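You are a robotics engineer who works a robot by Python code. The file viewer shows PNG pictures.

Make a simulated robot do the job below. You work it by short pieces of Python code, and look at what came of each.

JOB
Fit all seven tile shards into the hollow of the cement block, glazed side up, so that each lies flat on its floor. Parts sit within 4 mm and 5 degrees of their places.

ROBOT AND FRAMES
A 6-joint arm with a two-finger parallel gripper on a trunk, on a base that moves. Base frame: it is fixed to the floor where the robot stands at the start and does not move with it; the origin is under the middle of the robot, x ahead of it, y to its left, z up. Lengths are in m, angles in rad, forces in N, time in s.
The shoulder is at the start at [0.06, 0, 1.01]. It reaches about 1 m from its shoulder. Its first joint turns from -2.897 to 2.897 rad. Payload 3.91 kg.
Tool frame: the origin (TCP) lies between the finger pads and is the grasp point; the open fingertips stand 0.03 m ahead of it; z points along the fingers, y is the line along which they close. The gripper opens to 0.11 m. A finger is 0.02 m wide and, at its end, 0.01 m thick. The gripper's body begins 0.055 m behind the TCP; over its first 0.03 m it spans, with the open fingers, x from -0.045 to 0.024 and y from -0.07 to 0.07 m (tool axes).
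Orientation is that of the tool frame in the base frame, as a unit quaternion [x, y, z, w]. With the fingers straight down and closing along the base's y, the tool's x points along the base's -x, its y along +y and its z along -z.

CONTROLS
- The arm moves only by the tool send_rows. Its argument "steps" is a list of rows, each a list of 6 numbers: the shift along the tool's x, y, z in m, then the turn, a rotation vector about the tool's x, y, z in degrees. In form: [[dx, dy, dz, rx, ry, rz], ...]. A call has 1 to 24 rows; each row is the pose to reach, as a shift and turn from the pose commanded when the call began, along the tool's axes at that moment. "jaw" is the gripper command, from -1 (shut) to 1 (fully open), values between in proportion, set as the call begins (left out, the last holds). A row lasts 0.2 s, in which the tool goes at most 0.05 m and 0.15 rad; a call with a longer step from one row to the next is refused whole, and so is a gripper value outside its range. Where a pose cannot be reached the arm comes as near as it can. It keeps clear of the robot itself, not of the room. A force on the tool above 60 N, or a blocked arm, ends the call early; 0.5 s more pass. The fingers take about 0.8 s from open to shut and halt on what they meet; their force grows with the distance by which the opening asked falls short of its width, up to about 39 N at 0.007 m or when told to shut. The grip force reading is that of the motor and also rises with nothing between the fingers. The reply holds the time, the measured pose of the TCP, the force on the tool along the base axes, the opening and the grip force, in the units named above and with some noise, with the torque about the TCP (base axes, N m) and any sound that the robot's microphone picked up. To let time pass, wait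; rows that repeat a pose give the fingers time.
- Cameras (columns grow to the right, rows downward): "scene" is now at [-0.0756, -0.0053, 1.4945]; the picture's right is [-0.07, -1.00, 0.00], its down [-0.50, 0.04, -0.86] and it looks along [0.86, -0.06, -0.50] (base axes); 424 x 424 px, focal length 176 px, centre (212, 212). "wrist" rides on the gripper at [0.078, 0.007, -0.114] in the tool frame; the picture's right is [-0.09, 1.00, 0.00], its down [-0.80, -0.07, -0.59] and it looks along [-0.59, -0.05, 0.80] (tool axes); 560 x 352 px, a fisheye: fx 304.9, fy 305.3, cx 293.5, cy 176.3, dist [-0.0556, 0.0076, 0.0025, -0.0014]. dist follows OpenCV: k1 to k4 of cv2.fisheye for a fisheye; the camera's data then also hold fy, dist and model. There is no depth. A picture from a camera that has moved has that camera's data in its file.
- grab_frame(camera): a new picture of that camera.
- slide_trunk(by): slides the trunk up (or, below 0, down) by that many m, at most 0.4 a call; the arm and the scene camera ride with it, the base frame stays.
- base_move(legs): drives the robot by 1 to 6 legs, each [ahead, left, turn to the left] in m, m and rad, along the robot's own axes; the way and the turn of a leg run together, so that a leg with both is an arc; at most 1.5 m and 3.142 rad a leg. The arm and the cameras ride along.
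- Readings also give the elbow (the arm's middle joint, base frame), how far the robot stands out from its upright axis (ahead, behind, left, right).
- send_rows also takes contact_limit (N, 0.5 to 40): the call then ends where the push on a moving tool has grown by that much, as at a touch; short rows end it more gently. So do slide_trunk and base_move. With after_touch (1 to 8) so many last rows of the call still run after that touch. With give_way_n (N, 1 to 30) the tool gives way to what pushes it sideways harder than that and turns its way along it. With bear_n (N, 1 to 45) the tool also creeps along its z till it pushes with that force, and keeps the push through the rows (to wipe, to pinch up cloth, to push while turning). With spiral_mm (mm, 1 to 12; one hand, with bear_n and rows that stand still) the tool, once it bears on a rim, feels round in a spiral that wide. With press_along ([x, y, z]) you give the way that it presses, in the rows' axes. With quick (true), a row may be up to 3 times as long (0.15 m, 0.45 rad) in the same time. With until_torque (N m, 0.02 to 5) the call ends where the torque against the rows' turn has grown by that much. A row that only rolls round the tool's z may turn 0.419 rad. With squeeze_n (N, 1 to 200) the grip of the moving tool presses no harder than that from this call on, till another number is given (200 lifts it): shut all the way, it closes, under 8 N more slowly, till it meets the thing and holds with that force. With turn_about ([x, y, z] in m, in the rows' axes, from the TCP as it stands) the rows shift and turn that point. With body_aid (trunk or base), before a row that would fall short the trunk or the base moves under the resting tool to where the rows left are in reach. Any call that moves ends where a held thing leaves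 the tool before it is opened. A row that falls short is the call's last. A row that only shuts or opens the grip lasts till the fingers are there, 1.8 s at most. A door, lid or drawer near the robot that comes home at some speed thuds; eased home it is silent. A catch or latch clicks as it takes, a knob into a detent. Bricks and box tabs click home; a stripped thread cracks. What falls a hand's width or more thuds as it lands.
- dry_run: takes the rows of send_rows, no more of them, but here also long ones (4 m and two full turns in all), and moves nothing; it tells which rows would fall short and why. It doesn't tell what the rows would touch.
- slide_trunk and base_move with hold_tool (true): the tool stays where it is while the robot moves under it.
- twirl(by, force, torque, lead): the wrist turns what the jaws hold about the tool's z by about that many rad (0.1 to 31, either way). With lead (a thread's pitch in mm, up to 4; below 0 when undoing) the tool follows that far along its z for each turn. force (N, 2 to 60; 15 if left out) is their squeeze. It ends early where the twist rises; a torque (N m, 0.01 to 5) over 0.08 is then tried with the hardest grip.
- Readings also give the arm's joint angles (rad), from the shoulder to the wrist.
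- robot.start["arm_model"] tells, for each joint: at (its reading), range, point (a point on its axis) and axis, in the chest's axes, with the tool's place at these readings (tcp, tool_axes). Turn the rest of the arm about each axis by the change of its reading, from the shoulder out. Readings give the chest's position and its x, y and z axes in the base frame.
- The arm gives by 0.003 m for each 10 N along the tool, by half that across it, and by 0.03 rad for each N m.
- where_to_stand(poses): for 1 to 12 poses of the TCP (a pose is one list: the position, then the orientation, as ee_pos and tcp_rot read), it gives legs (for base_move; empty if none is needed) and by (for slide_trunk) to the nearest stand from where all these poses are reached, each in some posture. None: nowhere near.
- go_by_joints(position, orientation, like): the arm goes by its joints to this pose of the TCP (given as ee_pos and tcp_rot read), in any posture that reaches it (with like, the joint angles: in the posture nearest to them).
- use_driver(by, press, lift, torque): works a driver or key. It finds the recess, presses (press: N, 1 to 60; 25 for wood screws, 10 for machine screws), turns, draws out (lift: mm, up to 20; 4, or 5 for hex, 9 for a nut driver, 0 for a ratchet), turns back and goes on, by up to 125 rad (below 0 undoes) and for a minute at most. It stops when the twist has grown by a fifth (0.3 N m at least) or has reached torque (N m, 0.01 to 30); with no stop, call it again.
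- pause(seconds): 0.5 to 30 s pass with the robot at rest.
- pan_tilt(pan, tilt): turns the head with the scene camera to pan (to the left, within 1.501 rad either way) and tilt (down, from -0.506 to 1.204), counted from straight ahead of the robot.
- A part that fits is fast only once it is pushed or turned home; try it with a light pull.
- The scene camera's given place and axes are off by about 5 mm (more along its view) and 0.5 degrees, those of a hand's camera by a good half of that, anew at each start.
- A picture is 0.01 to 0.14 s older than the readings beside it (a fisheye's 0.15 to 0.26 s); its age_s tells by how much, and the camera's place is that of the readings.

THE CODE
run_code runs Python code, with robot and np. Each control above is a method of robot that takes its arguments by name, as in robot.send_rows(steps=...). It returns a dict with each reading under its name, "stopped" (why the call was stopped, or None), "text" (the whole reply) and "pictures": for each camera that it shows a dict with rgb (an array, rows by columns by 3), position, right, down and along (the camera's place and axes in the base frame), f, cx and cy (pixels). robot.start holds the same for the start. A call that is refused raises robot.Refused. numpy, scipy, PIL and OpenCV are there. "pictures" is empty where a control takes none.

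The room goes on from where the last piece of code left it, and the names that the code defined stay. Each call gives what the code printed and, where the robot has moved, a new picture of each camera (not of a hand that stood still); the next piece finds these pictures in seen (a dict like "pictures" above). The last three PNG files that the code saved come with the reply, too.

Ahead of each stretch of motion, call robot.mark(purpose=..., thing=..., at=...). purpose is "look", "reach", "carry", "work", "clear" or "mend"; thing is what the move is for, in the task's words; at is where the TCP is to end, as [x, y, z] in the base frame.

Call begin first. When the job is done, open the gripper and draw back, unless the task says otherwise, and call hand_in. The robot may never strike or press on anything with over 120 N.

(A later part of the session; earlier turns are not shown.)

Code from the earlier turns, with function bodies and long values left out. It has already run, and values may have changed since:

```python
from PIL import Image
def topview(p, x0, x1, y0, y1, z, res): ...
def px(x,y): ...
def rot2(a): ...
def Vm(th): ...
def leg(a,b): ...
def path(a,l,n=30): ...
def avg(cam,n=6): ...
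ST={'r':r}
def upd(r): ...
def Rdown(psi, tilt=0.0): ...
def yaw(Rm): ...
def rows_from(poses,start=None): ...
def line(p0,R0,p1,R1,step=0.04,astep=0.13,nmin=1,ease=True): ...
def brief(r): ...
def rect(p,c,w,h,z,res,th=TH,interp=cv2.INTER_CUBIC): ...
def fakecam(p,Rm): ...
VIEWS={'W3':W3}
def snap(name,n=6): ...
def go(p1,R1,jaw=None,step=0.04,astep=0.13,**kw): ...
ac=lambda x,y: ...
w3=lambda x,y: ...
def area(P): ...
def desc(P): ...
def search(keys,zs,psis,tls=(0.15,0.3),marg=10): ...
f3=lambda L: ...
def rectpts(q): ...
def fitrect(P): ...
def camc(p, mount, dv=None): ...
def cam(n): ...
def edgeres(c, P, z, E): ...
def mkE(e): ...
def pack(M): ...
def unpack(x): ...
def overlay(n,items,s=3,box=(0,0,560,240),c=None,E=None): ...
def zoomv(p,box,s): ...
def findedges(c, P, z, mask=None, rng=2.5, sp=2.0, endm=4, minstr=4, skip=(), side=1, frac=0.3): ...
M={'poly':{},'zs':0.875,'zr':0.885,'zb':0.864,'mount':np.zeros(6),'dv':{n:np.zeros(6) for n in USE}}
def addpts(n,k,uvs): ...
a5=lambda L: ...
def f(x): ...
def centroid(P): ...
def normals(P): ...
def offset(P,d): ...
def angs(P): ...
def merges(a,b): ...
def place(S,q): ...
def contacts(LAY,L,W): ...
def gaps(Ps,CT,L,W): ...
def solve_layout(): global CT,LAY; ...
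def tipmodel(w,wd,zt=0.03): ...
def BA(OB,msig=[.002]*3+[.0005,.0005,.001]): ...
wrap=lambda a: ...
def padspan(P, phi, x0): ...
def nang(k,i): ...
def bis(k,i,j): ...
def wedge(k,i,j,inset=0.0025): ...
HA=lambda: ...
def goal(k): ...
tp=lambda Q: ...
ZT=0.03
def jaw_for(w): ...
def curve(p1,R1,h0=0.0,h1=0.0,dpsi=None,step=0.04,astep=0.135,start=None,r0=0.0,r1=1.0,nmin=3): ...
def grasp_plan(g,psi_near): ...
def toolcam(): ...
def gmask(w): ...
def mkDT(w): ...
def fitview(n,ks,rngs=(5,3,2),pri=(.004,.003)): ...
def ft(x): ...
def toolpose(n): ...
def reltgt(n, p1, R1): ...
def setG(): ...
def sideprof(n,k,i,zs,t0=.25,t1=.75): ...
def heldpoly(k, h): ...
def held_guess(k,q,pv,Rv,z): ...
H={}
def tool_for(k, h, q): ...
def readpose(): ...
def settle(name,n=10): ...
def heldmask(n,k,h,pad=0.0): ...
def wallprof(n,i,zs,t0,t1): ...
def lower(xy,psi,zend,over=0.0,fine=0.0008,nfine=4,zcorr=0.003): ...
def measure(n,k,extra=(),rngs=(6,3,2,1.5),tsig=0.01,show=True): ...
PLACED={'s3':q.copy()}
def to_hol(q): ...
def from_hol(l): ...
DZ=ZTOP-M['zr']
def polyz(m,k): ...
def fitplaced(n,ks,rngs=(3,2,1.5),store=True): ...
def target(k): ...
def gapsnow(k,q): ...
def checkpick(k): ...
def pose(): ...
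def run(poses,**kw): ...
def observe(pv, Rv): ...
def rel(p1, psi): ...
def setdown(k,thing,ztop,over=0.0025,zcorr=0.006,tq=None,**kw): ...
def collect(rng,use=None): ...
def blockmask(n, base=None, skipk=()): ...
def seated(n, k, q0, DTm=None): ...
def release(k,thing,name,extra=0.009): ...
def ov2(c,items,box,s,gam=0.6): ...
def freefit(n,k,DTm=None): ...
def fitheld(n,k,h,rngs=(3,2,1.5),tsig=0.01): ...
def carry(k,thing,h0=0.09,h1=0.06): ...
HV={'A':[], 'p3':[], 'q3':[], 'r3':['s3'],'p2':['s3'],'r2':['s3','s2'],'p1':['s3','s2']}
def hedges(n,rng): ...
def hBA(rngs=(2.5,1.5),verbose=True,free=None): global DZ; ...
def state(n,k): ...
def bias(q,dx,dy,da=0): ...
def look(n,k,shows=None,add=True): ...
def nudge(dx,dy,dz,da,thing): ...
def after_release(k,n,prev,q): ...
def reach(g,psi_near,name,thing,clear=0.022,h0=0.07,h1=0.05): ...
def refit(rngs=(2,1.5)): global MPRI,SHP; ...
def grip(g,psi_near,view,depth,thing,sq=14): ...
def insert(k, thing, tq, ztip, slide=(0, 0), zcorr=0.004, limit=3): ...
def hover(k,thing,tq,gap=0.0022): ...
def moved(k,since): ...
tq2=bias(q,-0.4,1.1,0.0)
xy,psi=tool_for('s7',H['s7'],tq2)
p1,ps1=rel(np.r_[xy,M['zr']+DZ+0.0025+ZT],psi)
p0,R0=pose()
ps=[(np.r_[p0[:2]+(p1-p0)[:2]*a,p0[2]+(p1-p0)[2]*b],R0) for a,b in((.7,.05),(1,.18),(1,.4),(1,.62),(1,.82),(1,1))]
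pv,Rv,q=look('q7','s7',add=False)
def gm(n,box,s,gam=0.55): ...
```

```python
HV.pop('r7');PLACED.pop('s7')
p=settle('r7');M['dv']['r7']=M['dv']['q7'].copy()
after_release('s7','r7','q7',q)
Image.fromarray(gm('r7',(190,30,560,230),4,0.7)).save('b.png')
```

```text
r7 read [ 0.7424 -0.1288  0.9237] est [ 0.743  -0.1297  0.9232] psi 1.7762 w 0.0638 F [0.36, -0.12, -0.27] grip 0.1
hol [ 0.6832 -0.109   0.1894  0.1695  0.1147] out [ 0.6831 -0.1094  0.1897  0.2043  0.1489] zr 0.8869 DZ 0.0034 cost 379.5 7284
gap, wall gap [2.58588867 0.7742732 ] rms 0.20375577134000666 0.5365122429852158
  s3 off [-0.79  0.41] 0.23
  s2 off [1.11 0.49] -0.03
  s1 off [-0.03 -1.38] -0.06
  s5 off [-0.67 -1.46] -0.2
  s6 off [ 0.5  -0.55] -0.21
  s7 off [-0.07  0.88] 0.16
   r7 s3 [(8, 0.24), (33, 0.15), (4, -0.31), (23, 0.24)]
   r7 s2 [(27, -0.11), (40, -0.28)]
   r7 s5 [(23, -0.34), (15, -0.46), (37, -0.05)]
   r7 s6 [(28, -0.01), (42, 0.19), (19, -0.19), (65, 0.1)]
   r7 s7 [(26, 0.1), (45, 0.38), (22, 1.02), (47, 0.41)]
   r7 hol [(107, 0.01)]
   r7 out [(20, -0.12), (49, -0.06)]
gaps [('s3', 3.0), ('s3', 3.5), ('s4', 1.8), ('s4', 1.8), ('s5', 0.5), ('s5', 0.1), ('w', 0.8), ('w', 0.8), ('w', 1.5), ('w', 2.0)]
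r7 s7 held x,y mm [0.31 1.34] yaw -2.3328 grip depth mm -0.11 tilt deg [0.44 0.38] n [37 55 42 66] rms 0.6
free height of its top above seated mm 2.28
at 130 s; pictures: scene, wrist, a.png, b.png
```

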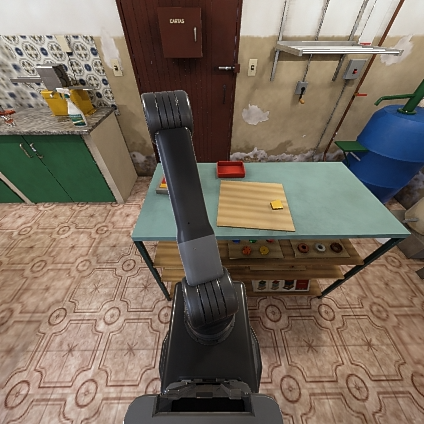

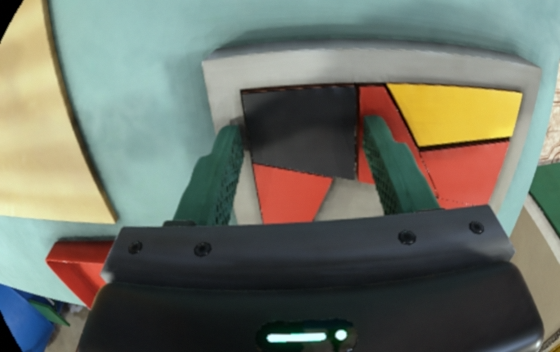

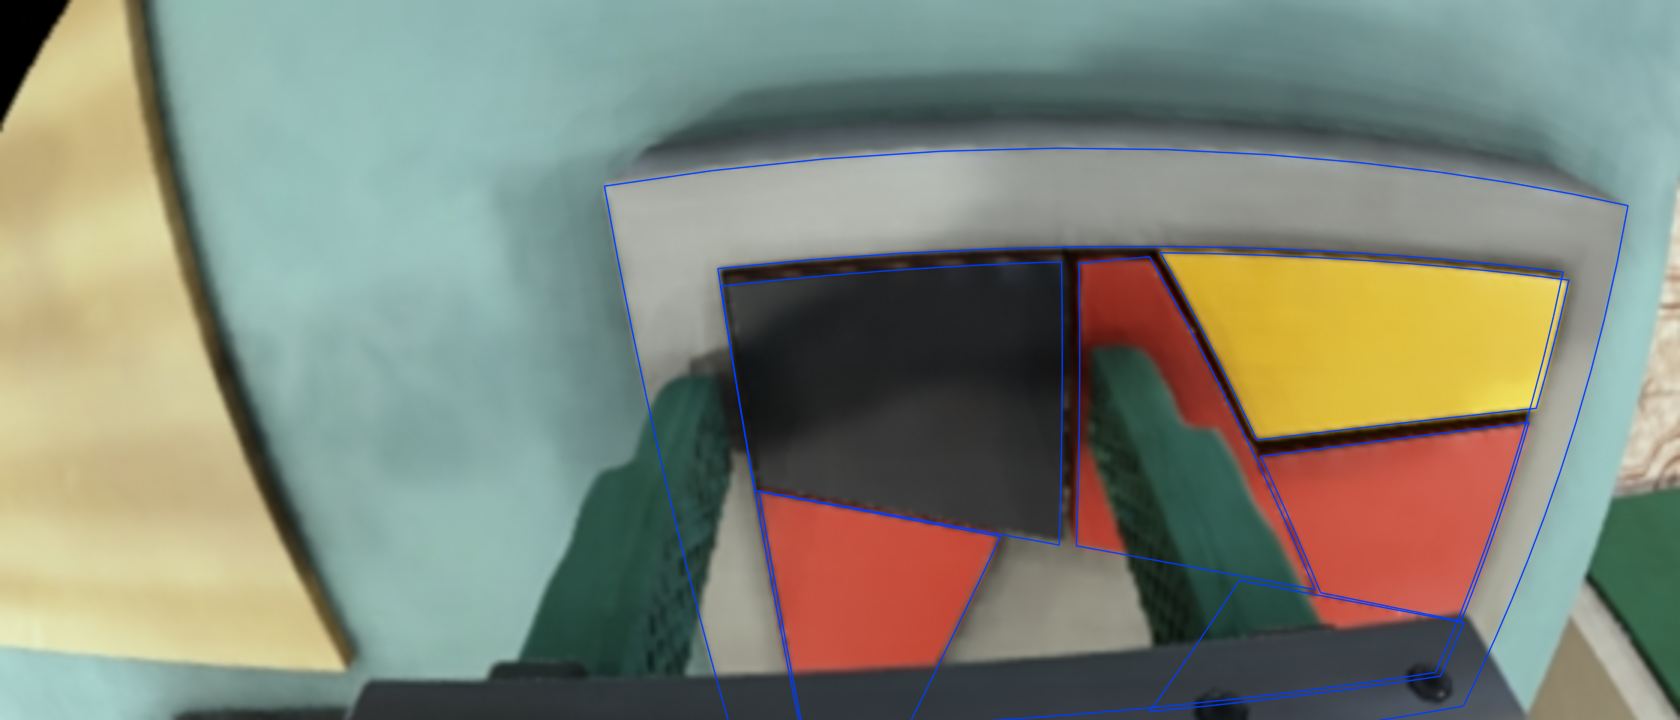

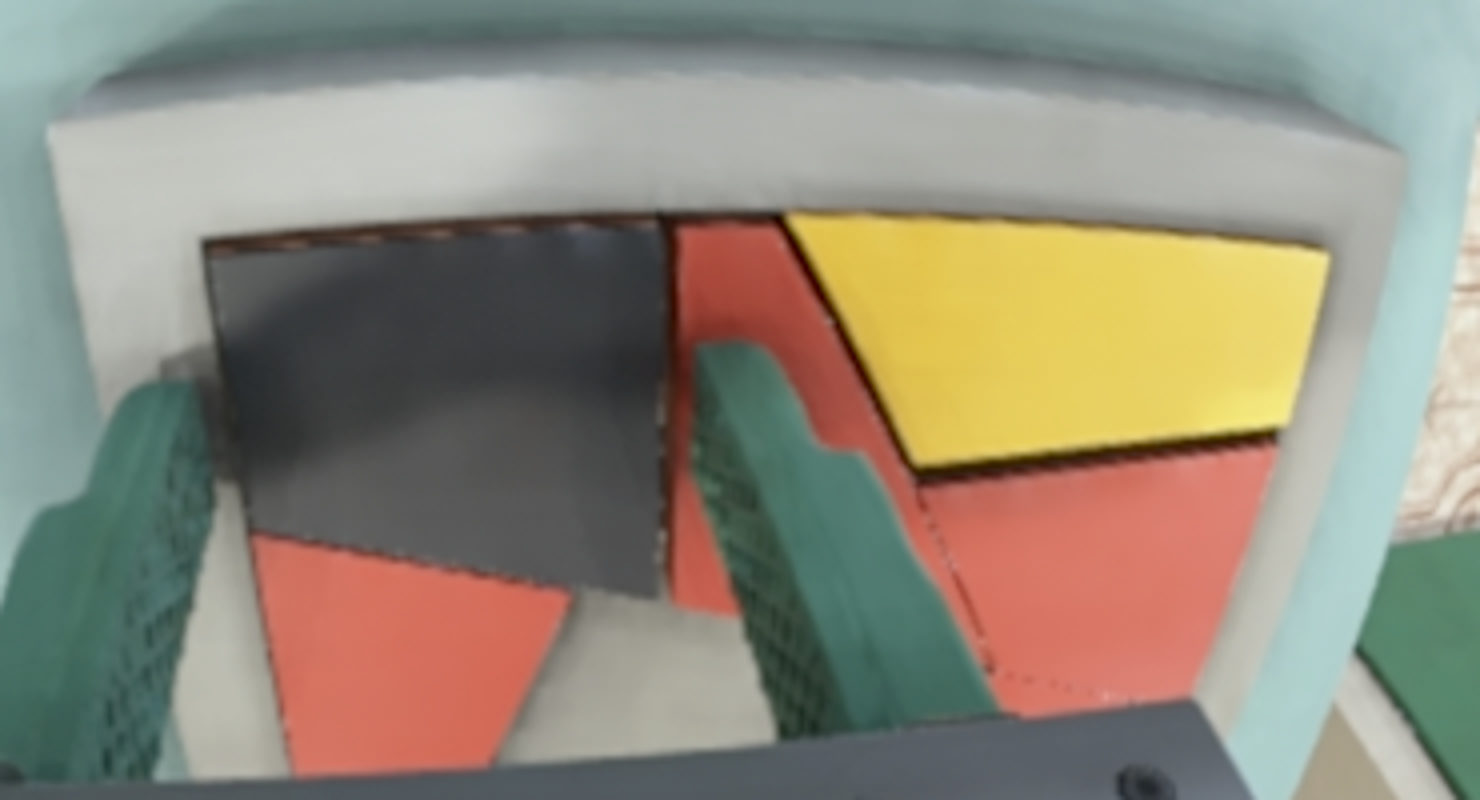

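```python
PLACED['s7'][:2]+=np.array([0.0003,0.0003])
reach('s4',1.87,'g4',"small yellow tile shard")
refit()
grip('s4',1.87,'g4',0.0037,"small yellow tile shard")
```

```text
15 every row is in reach
{'stopped': None, 't': 133.9, 'ee_pos': [1.2064, -0.1371, 0.9263], 'tcp_rot': [0.803, -0.596, -0.001, 0.002], 'contact_force': [0.1, 0.1, -0.6], 'width': 0.0716, 'gripper_force': 0.0, 'joint angles': [0.494, 0.775, 0.0, 1.309, 0.005, 1.059, -0.524]}
["joints allow a turn about the tool's z of: [3.491, -2.443]"]
g4 read [ 1.2066 -0.137   0.9262] est [ 1.2073 -0.1372  0.9258] psi 1.8646 w 0.0716 F [-0.22, -0.14, -0.08] grip 0.1
g4 dv [-0.0006 -0.0013 -0.0003  0.0004 -0.001   0.0001] n 211 cost 3.6
  meas-cmd mm [-1.26 -2.15 -1.54] rot [-0.0016  0.0054 -0.003 ]
4654 121.6 [0.8748 0.8636]
s4 (94.7d) 58.7 (68.9d) 53.5 (111.2d) 43.6 (85.2d) 50.2  area 2556
gap, wall gap [2.59550634 0.77078393] rms 0.20262799351993296 0.5369085788877123
move [ 0.0013  0.0021 -0.023 ] dpsi 0.0025 expected width 0.05
{'stopped': None, 't': 135.8, 'ee_pos': [1.2075, -0.1346, 0.903], 'tcp_rot': [0.806, -0.592, 0.002, 0.001], 'contact_force': [0.1, -0.4, 0.2], 'width': 0.0716, 'gripper_force': 0.2, 'joint angles': [0.494, 0.813, 0.0, 1.316, -0.003, 1.012, -0.529]}
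["joints allow a turn about the tool's z of: [3.491, -2.443]"]
{'stopped': None, 't': 138.1, 'ee_pos': [1.2075, -0.1347, 0.9035], 'tcp_rot': [0.806, -0.592, 0.001, 0.002], 'contact_force': [-0.1, -0.5, 0.0], 'width': 0.0492, 'gripper_force': 11.9, 'joint angles': [0.496, 0.813, 0.0, 1.314, 0.0, 1.014, -0.531]}
['mean force: [-0.07, -0.03, -0.06]', "joints allow a turn about the tool's z of: [3.491, -2.443]"]
planned [-0.0000e+00 -1.2000e-03 -1.8717e+00  2.6300e-02  0.0000e+00  0.0000e+00]
h4 s4 held x,y mm [-0.52 -1.24] yaw -1.8715 grip depth mm 3.47 tilt deg [0.11 0.21] n [29 57 15 65] rms 0.16
h4 dv [-0.0001 -0.0005 -0.0003  0.0005  0.0001 -0.0006] n 57 cost 0.7
tool by board [ 1.208  -0.136   0.9017] est [ 1.208  -0.1362  0.902 ] grip depth by board 3.13
  meas-cmd mm [-0.    0.15 -0.25] rot [-0.0021  0.0004  0.0039]
by board [ 8.0000e-04 -3.0000e-04 -1.8775e+00  2.6900e-02  0.0000e+00  0.0000e+00]
h4 s4 held x,y mm [-0.67 -1.23] yaw -1.8725 grip depth mm 3.17 tilt deg [0.15 0.02] n [29 57 15 65] rms 0.17
at 138 s; pictures: scene, wrist, a.png
```

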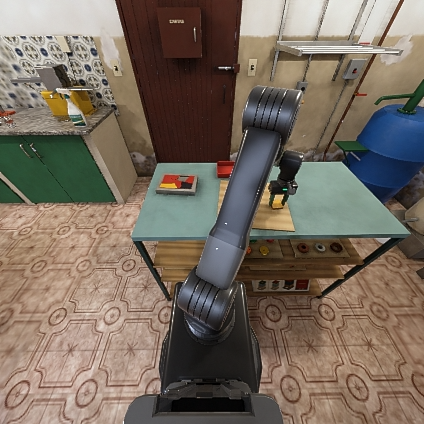

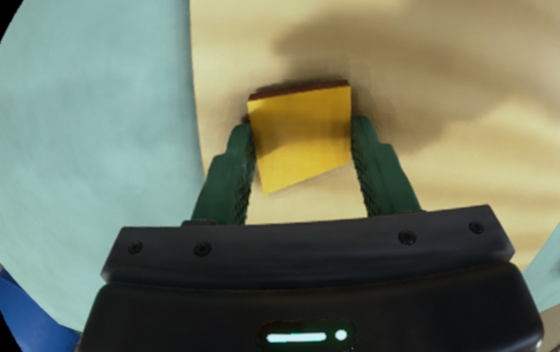

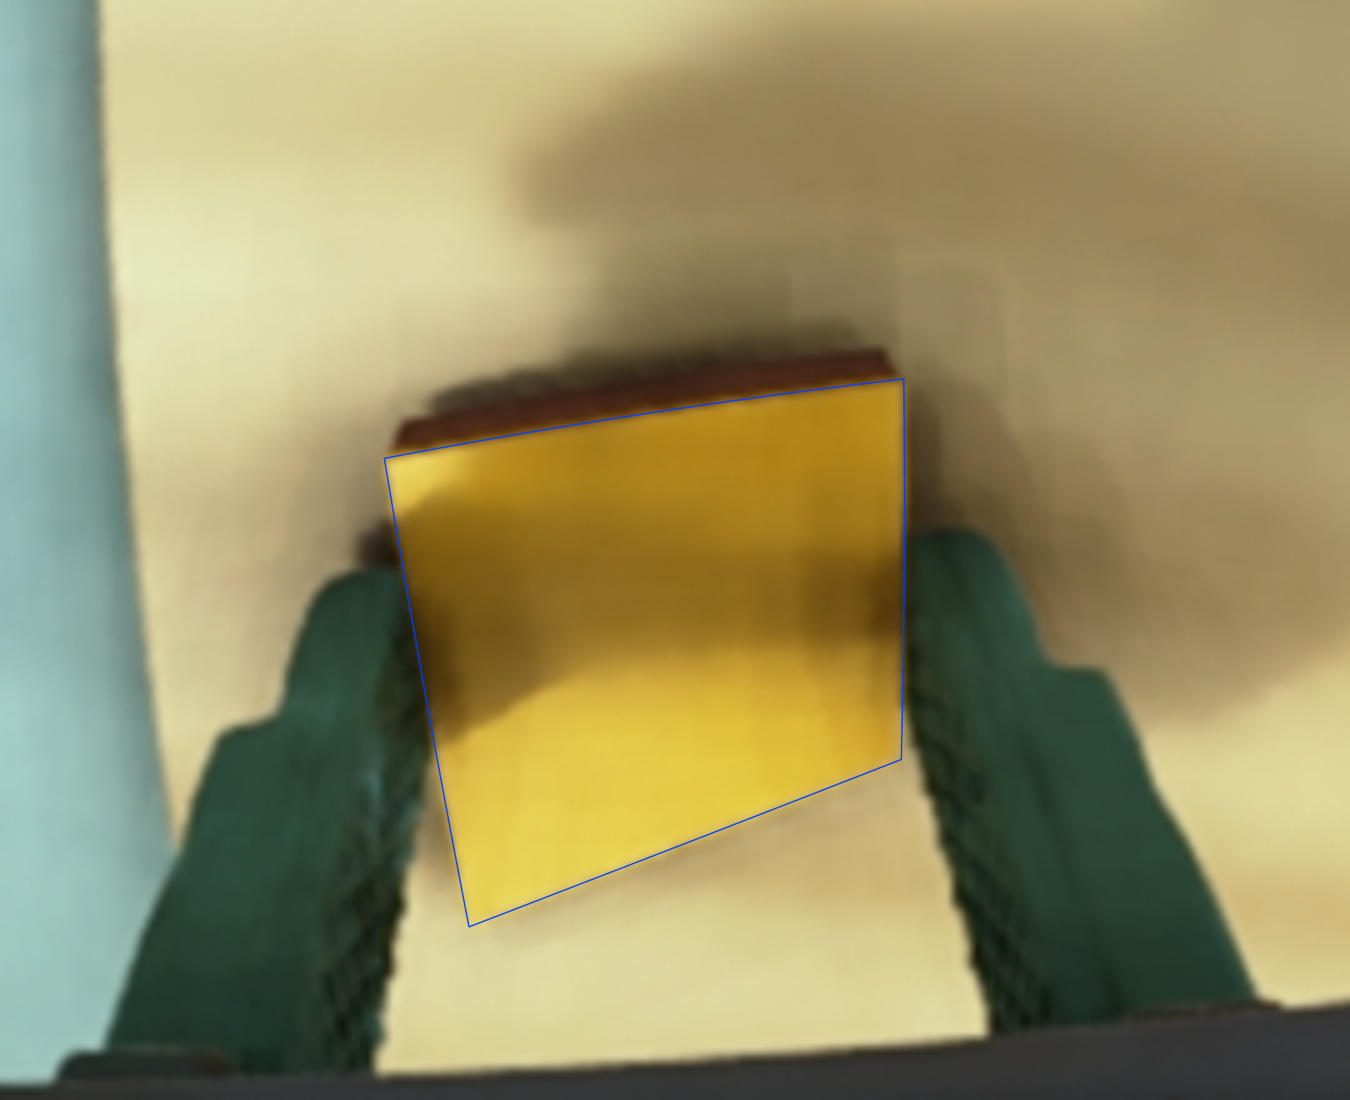

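```python
pv,Rv,q=carry('s4',"small yellow tile shard",h0=0.07,h1=0.045)
tq=target('s4')
fitplaced('p4',list(PLACED),store=False)
Image.fromarray(gm('p4',(130,0,500,220),4,0.7)).save('b.png')
```

```text
target s4 vs nominal [ 0.42 -0.49] -0.02 min gap 0.0 own [('s1', 2.6), ('s1', 2.6), ('s3', 2.0), ('s3', 2.0), ('s5', 1.8), ('s5', 1.9), ('w', 1.2), ('w', 1.2), ('s7', 1.9), ('s7', 1.9)]
18 every row is in reach
{'stopped': None, 't': 143.1, 'ee_pos': [0.698, -0.0731, 0.9364], 'tcp_rot': [-0.64, 0.769, 0.0, 0.001], 'contact_force': [0.1, 0.4, -0.1], 'width': 0.0492, 'gripper_force': 11.8, 'joint angles': [-0.326, 0.997, 0.0, 0.841, -0.005, 1.304, 0.777]}
["joints allow a turn about the tool's z of: [2.094, -3.665]"]
p4 read [ 0.6979 -0.0731  0.9363] est [ 0.6984 -0.0736  0.9356] psi 1.3882 w 0.0492 F [0.03, 0.45, -0.69] grip 11.3
p4 s4 held x,y mm [-0.67 -1.2 ] yaw -1.8735 grip depth mm 3.19 tilt deg [ 0.13 -0.39] n [29 57 15 65] rms 0.15
p4 dv [-0.0008 -0.0025  0.0022  0.0012 -0.0003 -0.0001] n 757 cost 70.5
hol [ 0.6831 -0.109   0.1895  0.1696  0.1148] out [ 0.683  -0.1093  0.1899  0.2044  0.149 ] zr 0.8868 DZ 0.0034 cost 441.7 8055
gap, wall gap [2.56881931 0.84033449] rms 0.2040961514308815 0.5376200213244637
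  s3 off [-0.78  0.4 ] 0.2
  s2 off [1.02 0.34] 0.07
  s1 off [-0.06 -1.22] -0.17
  s5 off [-0.59 -1.3 ] -0.17
  s6 off [ 0.41 -0.68] -0.19
  s7 off [-0.78  0.48] 0.59
   p4 s3 [(42, 0.33), (52, -0.02), (55, 0.12)]
   p4 s2 [(37, -0.1), (32, -0.23), (31, -0.13), (15, -0.08)]
   p4 s1 [(49, 0.35), (11, 0.08), (52, -0.13)]
   p4 s5 [(27, 0.05), (36, -0.42)]
   p4 s6 [(8, -0.26), (9, -0.14)]
   p4 s7 [(30, -0.11), (48, -0.18), (41, 0.2), (8, 1.63)]
   p4 hol [(5, 0.1)]
   p4 out [(23, -0.11), (60, -0.08), (38, -0.27), (44, -0.09)]
tool [ 0.6969 -0.0736  0.936 ] tilt [0.0058 0.0039] top above seated mm 19.1 tips above rim 19.3 off [-0.86 -0.13] -0.15
gaps [('s1', 1.3), ('s1', 1.3), ('s3', 2.0), ('s3', 2.1), ('s5', 3.2), ('s5', 3.1), ('w', 1.0), ('w', 0.9), ('s7', 2.3), ('s7', 2.2)]
  meas-cmd mm [-1.51  0.06  0.48] rot [ 0.004  -0.0058 -0.0012]
target s4 vs nominal [ 0.32 -0.53] -0.1 min gap -0.05 own [('s1', 2.6), ('s1', 2.5), ('s3', 1.9), ('s3', 2.0), ('s5', 1.9), ('s5', 1.8), ('w', 1.3), ('w', 1.3), ('s7', 2.2), ('s7', 2.1)]
  s3 seen off its place by [-0.66  0.36] 0.31 was [-0.78  0.4 ] 0.2 n [ 0 57 69 73]
  s2 seen off its place by [1.04 0.21] 0.26 was [1.02 0.34] 0.07 n [49 42 40 19]
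  s1 seen off its place by [-0.15 -1.05] -0.15 was [-0.06 -1.22] -0.17 n [65 14 69  0]
  s5 seen off its place by [-0.65 -1.06] 0.25 was [-0.59 -1.3 ] -0.17 n [35  0  0 47]
  s6 seen off its place by [ 0.32 -0.76] -0.2 was [ 0.41 -0.68] -0.19 n [10 12  0  0]
  s7 seen off its place by [-0.94  0.52] 0.62 was [-0.78  0.48] 0.59 n [39 63 58 42]
at 144 s; pictures: scene, wrist, a.png, b.png
```

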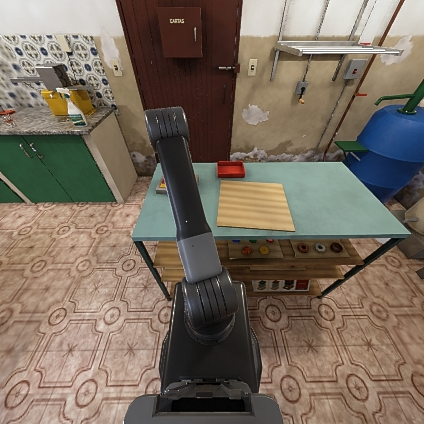

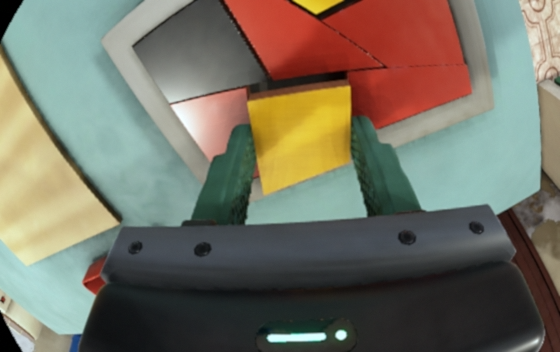

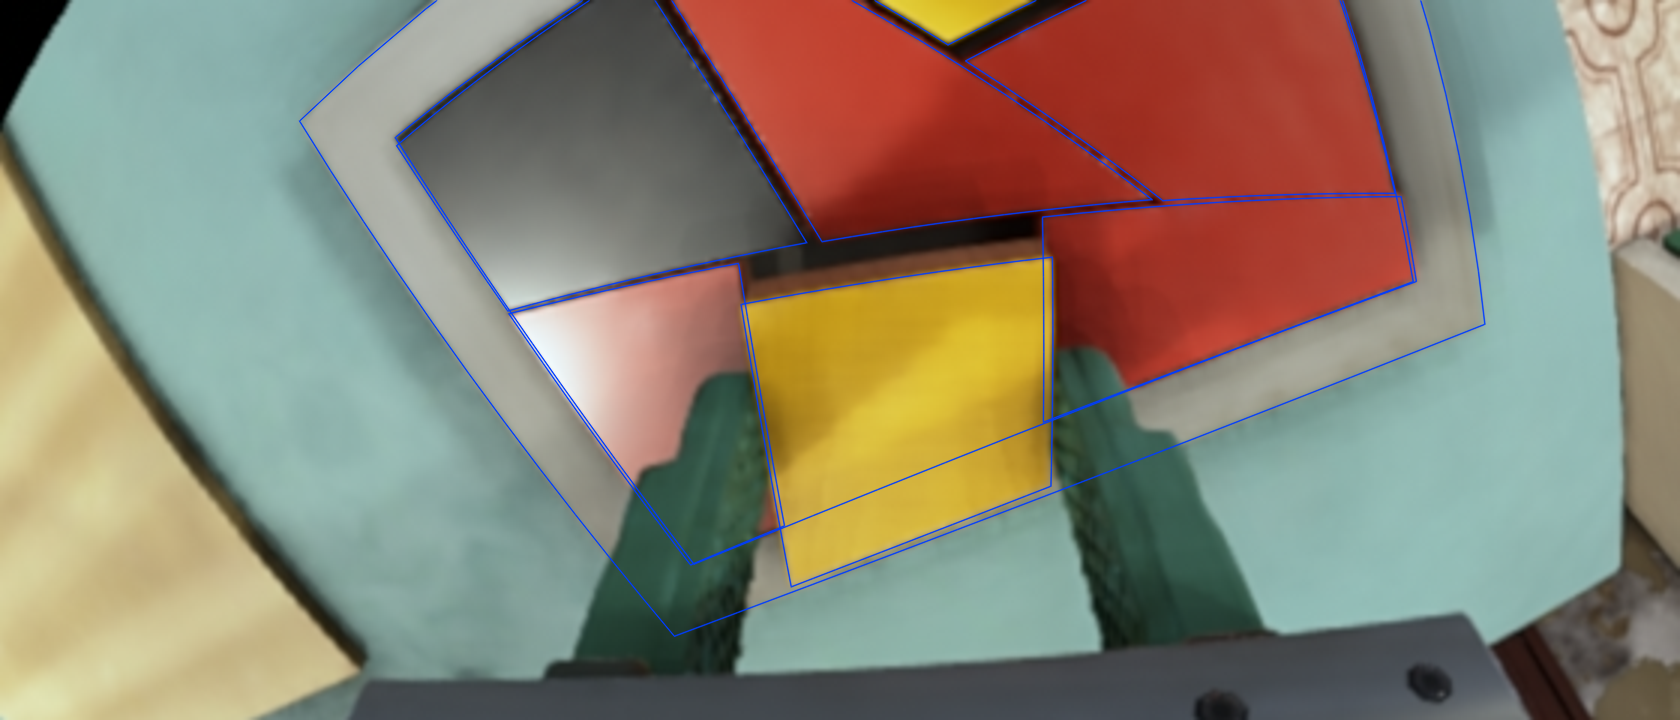

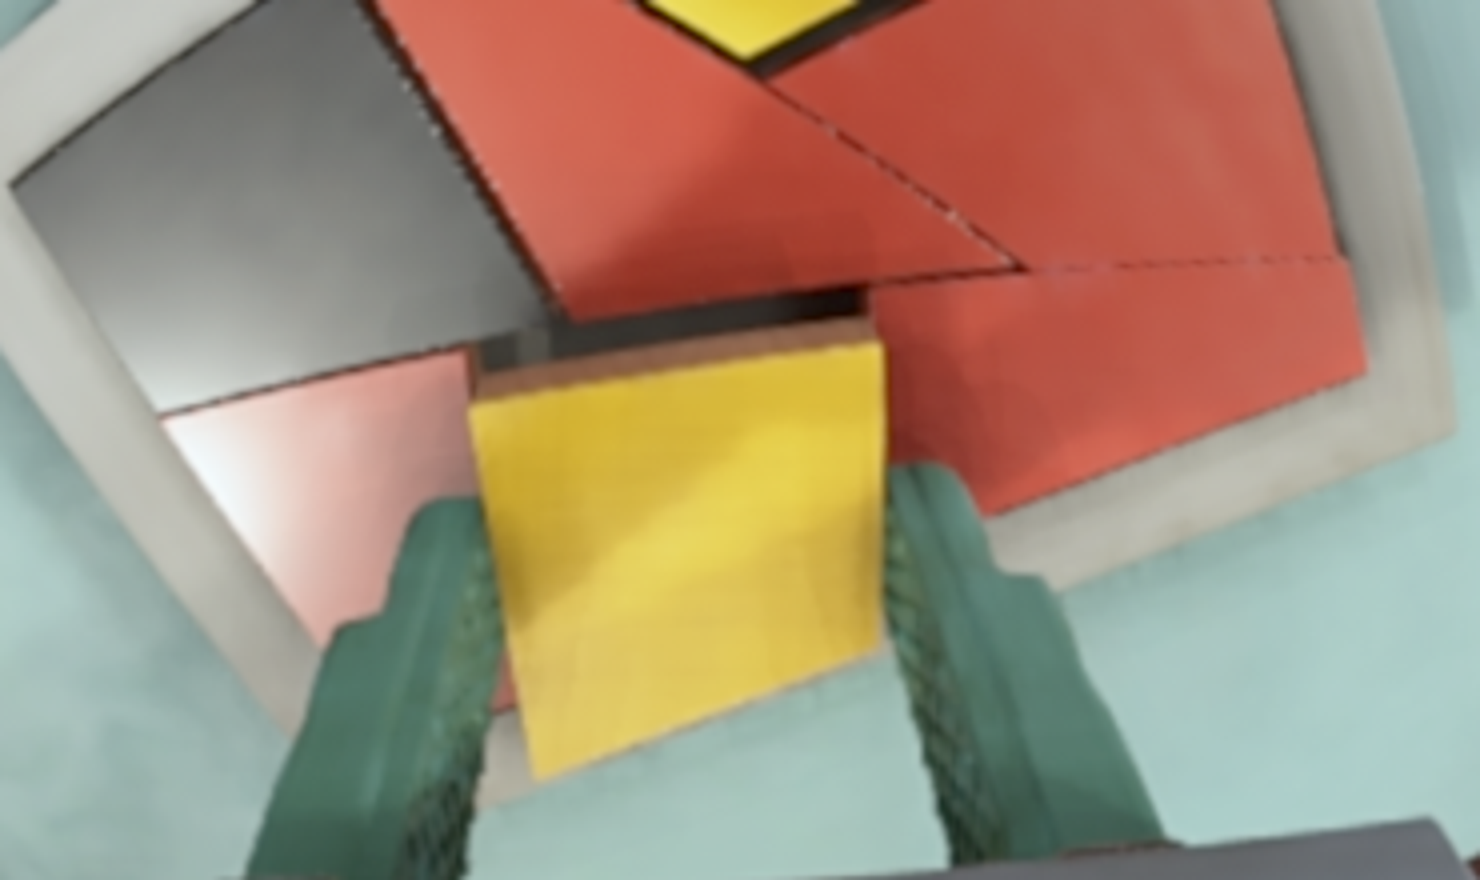

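```python
tq1=bias(tq,-0.2,-0.1,0);gapsnow('s4',tq1)
insert('s4',"small yellow tile shard",tq1,M['zr']+DZ+0.0024,zcorr=0.004,limit=2.5)
pv,Rv,q=look('q4','s4',add=False)
Image.fromarray(gm('q4',(130,0,500,220),4,0.7)).save('b.png')
```

```text
gaps [('s1', 2.4), ('s1', 2.4), ('s3', 1.8), ('s3', 1.8), ('s5', 2.1), ('s5', 2.0), ('w', 1.4), ('w', 1.4), ('s7', 2.1), ('s7', 2.0)]
correction mm [  1.22  -0.2  -13.48] deg 0.05
{'stopped': None, 't': 145.3, 'ee_pos': [0.7021, -0.0721, 0.9223], 'tcp_rot': [-0.64, 0.769, 0.0, 0.001], 'contact_force': [-0.8, 0.2, -0.8], 'width': 0.0492, 'gripper_force': 11.4, 'joint angles': [-0.321, 1.007, 0.0, 0.86, -0.005, 1.274, 0.773]}
["joints allow a turn about the tool's z of: [2.094, -3.665]"]
q4 read [ 0.7022 -0.0721  0.9223] est [ 0.6989 -0.0738  0.9223] psi 1.3882 w 0.0492 F [-0.34, -0.01, 0.18] grip 11.8
q4 s4 held x,y mm [-0.73 -1.25] yaw -1.8765 grip depth mm 3.2 tilt deg [ 0.31 -0.23] n [28 57 15 65] rms 0.17
q4 dv [-0.0019 -0.     -0.0003  0.0007 -0.0001 -0.0002] n 834 cost 45.5
tool [ 0.7003 -0.0735  0.9227] tilt [0.0048 0.0034] top above seated mm 5.7 tips above rim 5.9 off [ 2.51 -0.65] -0.35
gaps [('s1', 4.5), ('s1', 4.7), ('s3', 2.4), ('s3', 2.6), ('s5', -0.1), ('s5', -0.4), ('w', 1.6), ('w', 1.3), ('s7', 2.7), ('s7', 2.5)]
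  meas-cmd mm [1.4  0.33 0.33] rot [ 0.0034 -0.0048 -0.0023]
at 146 s; pictures: scene, wrist, a.png, b.png
```

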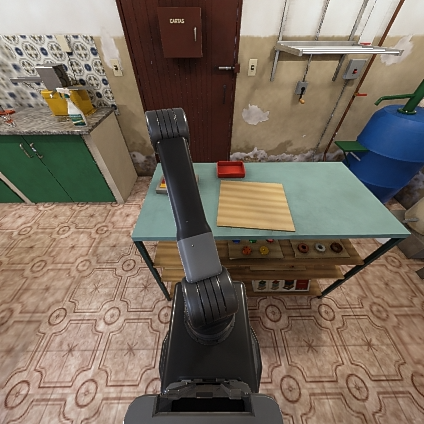

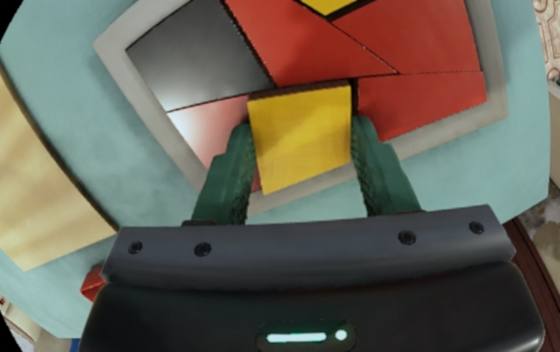

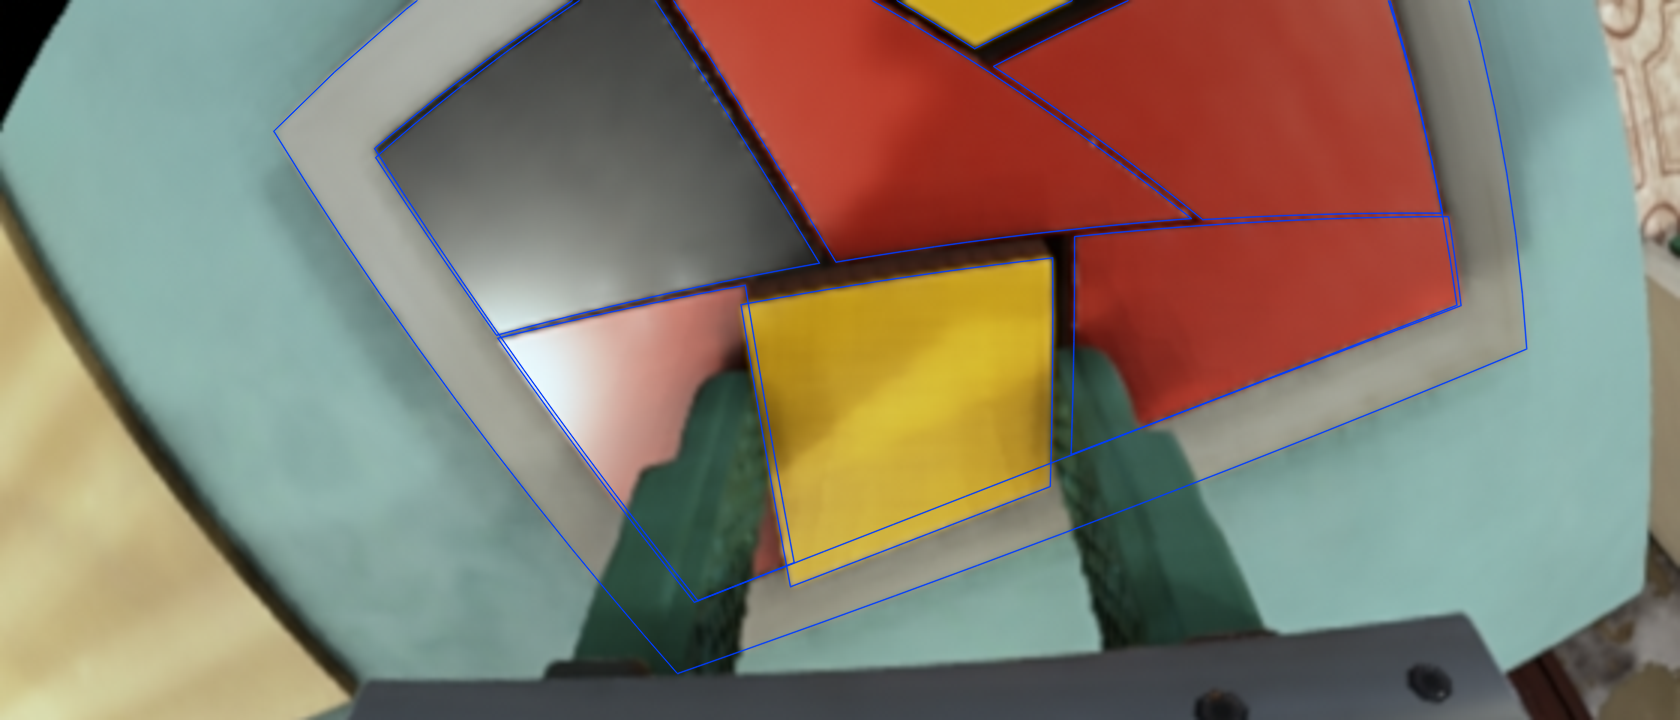

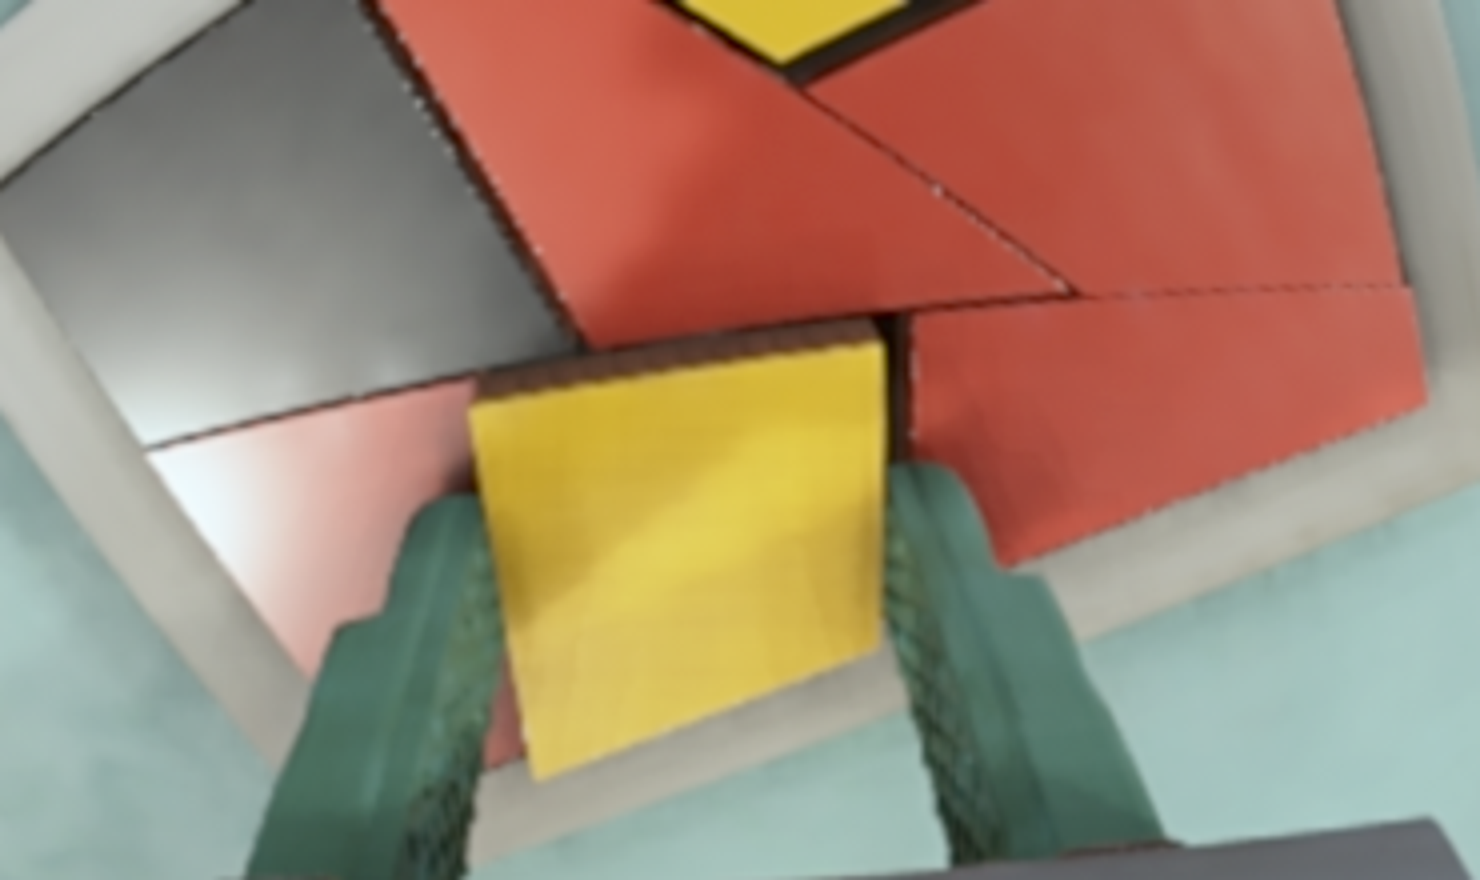

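```python
nudge(-1.9,0.1,0.2,0.2,"small yellow tile shard")
pv,Rv,q=look('q4b','s4',add=False)
```

```text
{'stopped': None, 't': 146.2, 'ee_pos': [0.6993, -0.0724, 0.9238], 'tcp_rot': [-0.644, 0.765, 0.0, 0.001], 'contact_force': [0.2, 0.0, -1.4], 'width': 0.0492, 'gripper_force': 11.4, 'joint angles': [-0.323, 1.011, 0.0, 0.852, -0.003, 1.278, 0.766]}
["joints allow a turn about the tool's z of: [2.094, -3.665]"]
q4b read [ 0.6993 -0.0725  0.9237] est [ 0.6977 -0.0739  0.9227] psi 1.3995 w 0.0492 F [0.15, 0.7, -0.74] grip 11.4
q4b s4 held x,y mm [-0.72 -1.25] yaw -1.8757 grip depth mm 3.18 tilt deg [ 0.26 -0.22] n [28 57 15 65] rms 0.16
q4b dv [-0.0017 -0.0002 -0.0001  0.0004 -0.0001  0.0003] n 834 cost 48.3
tool [ 0.6984 -0.0729  0.9227] tilt [0.0048 0.0025] top above seated mm 5.7 tips above rim 5.9 off [0.74 0.3 ] 0.17
gaps [('s1', 2.8), ('s1', 2.6), ('s3', 2.9), ('s3', 2.8), ('s5', 1.7), ('s5', 1.9), ('w', 0.3), ('w', 0.6), ('s7', 3.2), ('s7', 3.2)]
  meas-cmd mm [ 0.68  1.04 -0.03] rot [ 0.0014 -0.0034  0.0033]
at 147 s; pictures: scene, wrist, a.png
```

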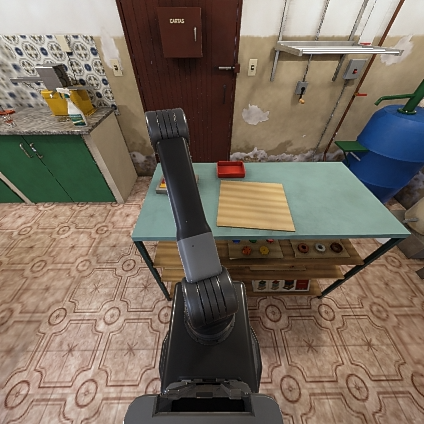

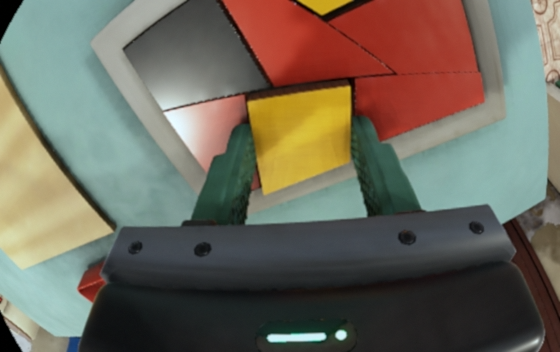

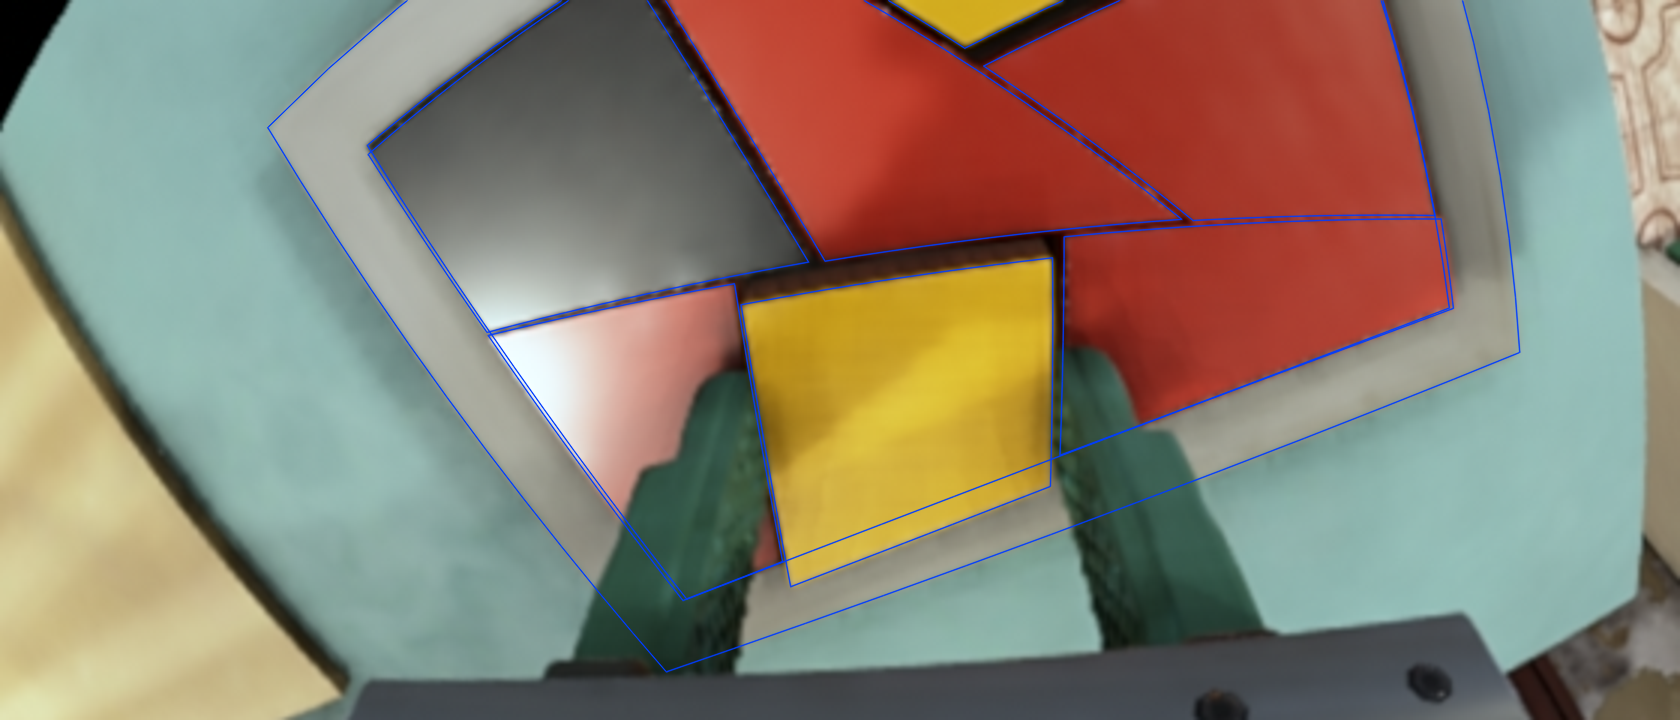

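```python
release('s4',"small yellow tile shard",'r4',extra=0.007)
p=settle('r4')
after_release('s4','r4','q4b',q)
Image.fromarray(gm('r4',(110,0,510,220),4,0.7)).save('b.png')
```

```text
{'stopped': None, 't': 147.5, 'ee_pos': [0.6989, -0.0726, 0.9236], 'tcp_rot': [-0.644, 0.765, 0.0, -0.001], 'contact_force': [-0.2, 0.2, 1.9], 'width': 0.0562, 'gripper_force': 0.1, 'joint angles': [-0.323, 1.011, 0.0, 0.852, 0.002, 1.278, 0.763]}
['mean force: [-0.14, 0.52, 1.31]', "joints allow a turn about the tool's z of: [2.094, -3.665]"]
r4 read [ 0.6989 -0.0726  0.9236] est [ 0.698  -0.0734  0.9227] psi 1.3995 w 0.0562 F [-0.5, 0.41, 2.33] grip 0.0
hol [ 0.6832 -0.1089  0.1894  0.1696  0.1148] out [ 0.683  -0.1092  0.1898  0.2044  0.1491] zr 0.8866 DZ 0.0034 cost 489.1 9069
gap, wall gap [2.54991081 0.87619522] rms 0.20517504078635576 0.5381596477890263
  s3 off [-0.77  0.38] 0.21
  s2 off [0.99 0.31] 0.15
  s1 off [-0.13 -1.16] -0.2
  s5 off [-0.61 -1.26] 0.01
  s6 off [ 0.38 -0.74] -0.18
  s7 off [-0.93  0.38] 0.4
  s4 off [ 0.61 -0.02] 0.09
   r4 s3 [(46, 0.29), (56, 0.07), (60, 0.13)]
   r4 s2 [(40, 0.09), (35, -0.02), (34, -0.0), (17, 0.04)]
   r4 s1 [(48, 0.12), (12, 0.7), (58, -0.03), (15, -0.34)]
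   r4 s5 [(3, 0.51), (38, -0.04)]
   r4 s6 [(9, -0.28), (11, -0.06)]
   r4 s7 [(32, 0.0), (51, -0.06), (46, -0.01), (9, 1.73)]
   r4 s4 [(43, -0.12), (42, -0.18), (34, -0.08), (47, -0.11)]
   r4 hol [(9, 0.22)]
   r4 out [(26, 0.1), (60, -0.04), (83, 0.02), (48, -0.12)]
gaps [('s1', 2.8), ('s1', 2.6), ('s3', 2.5), ('s3', 2.5), ('s5', 1.8), ('s5', 1.7), ('w', 0.7), ('w', 0.9), ('s7', 2.8), ('s7', 2.8)]
r4 s4 held x,y mm [-0.75 -1.67] yaw -1.8781 grip depth mm -2.78 tilt deg [0.65 0.19] n [57 55 44 63] rms 0.12
free height of its top above seated mm -0.37
at 148 s; pictures: scene, wrist, a.png, b.png
```

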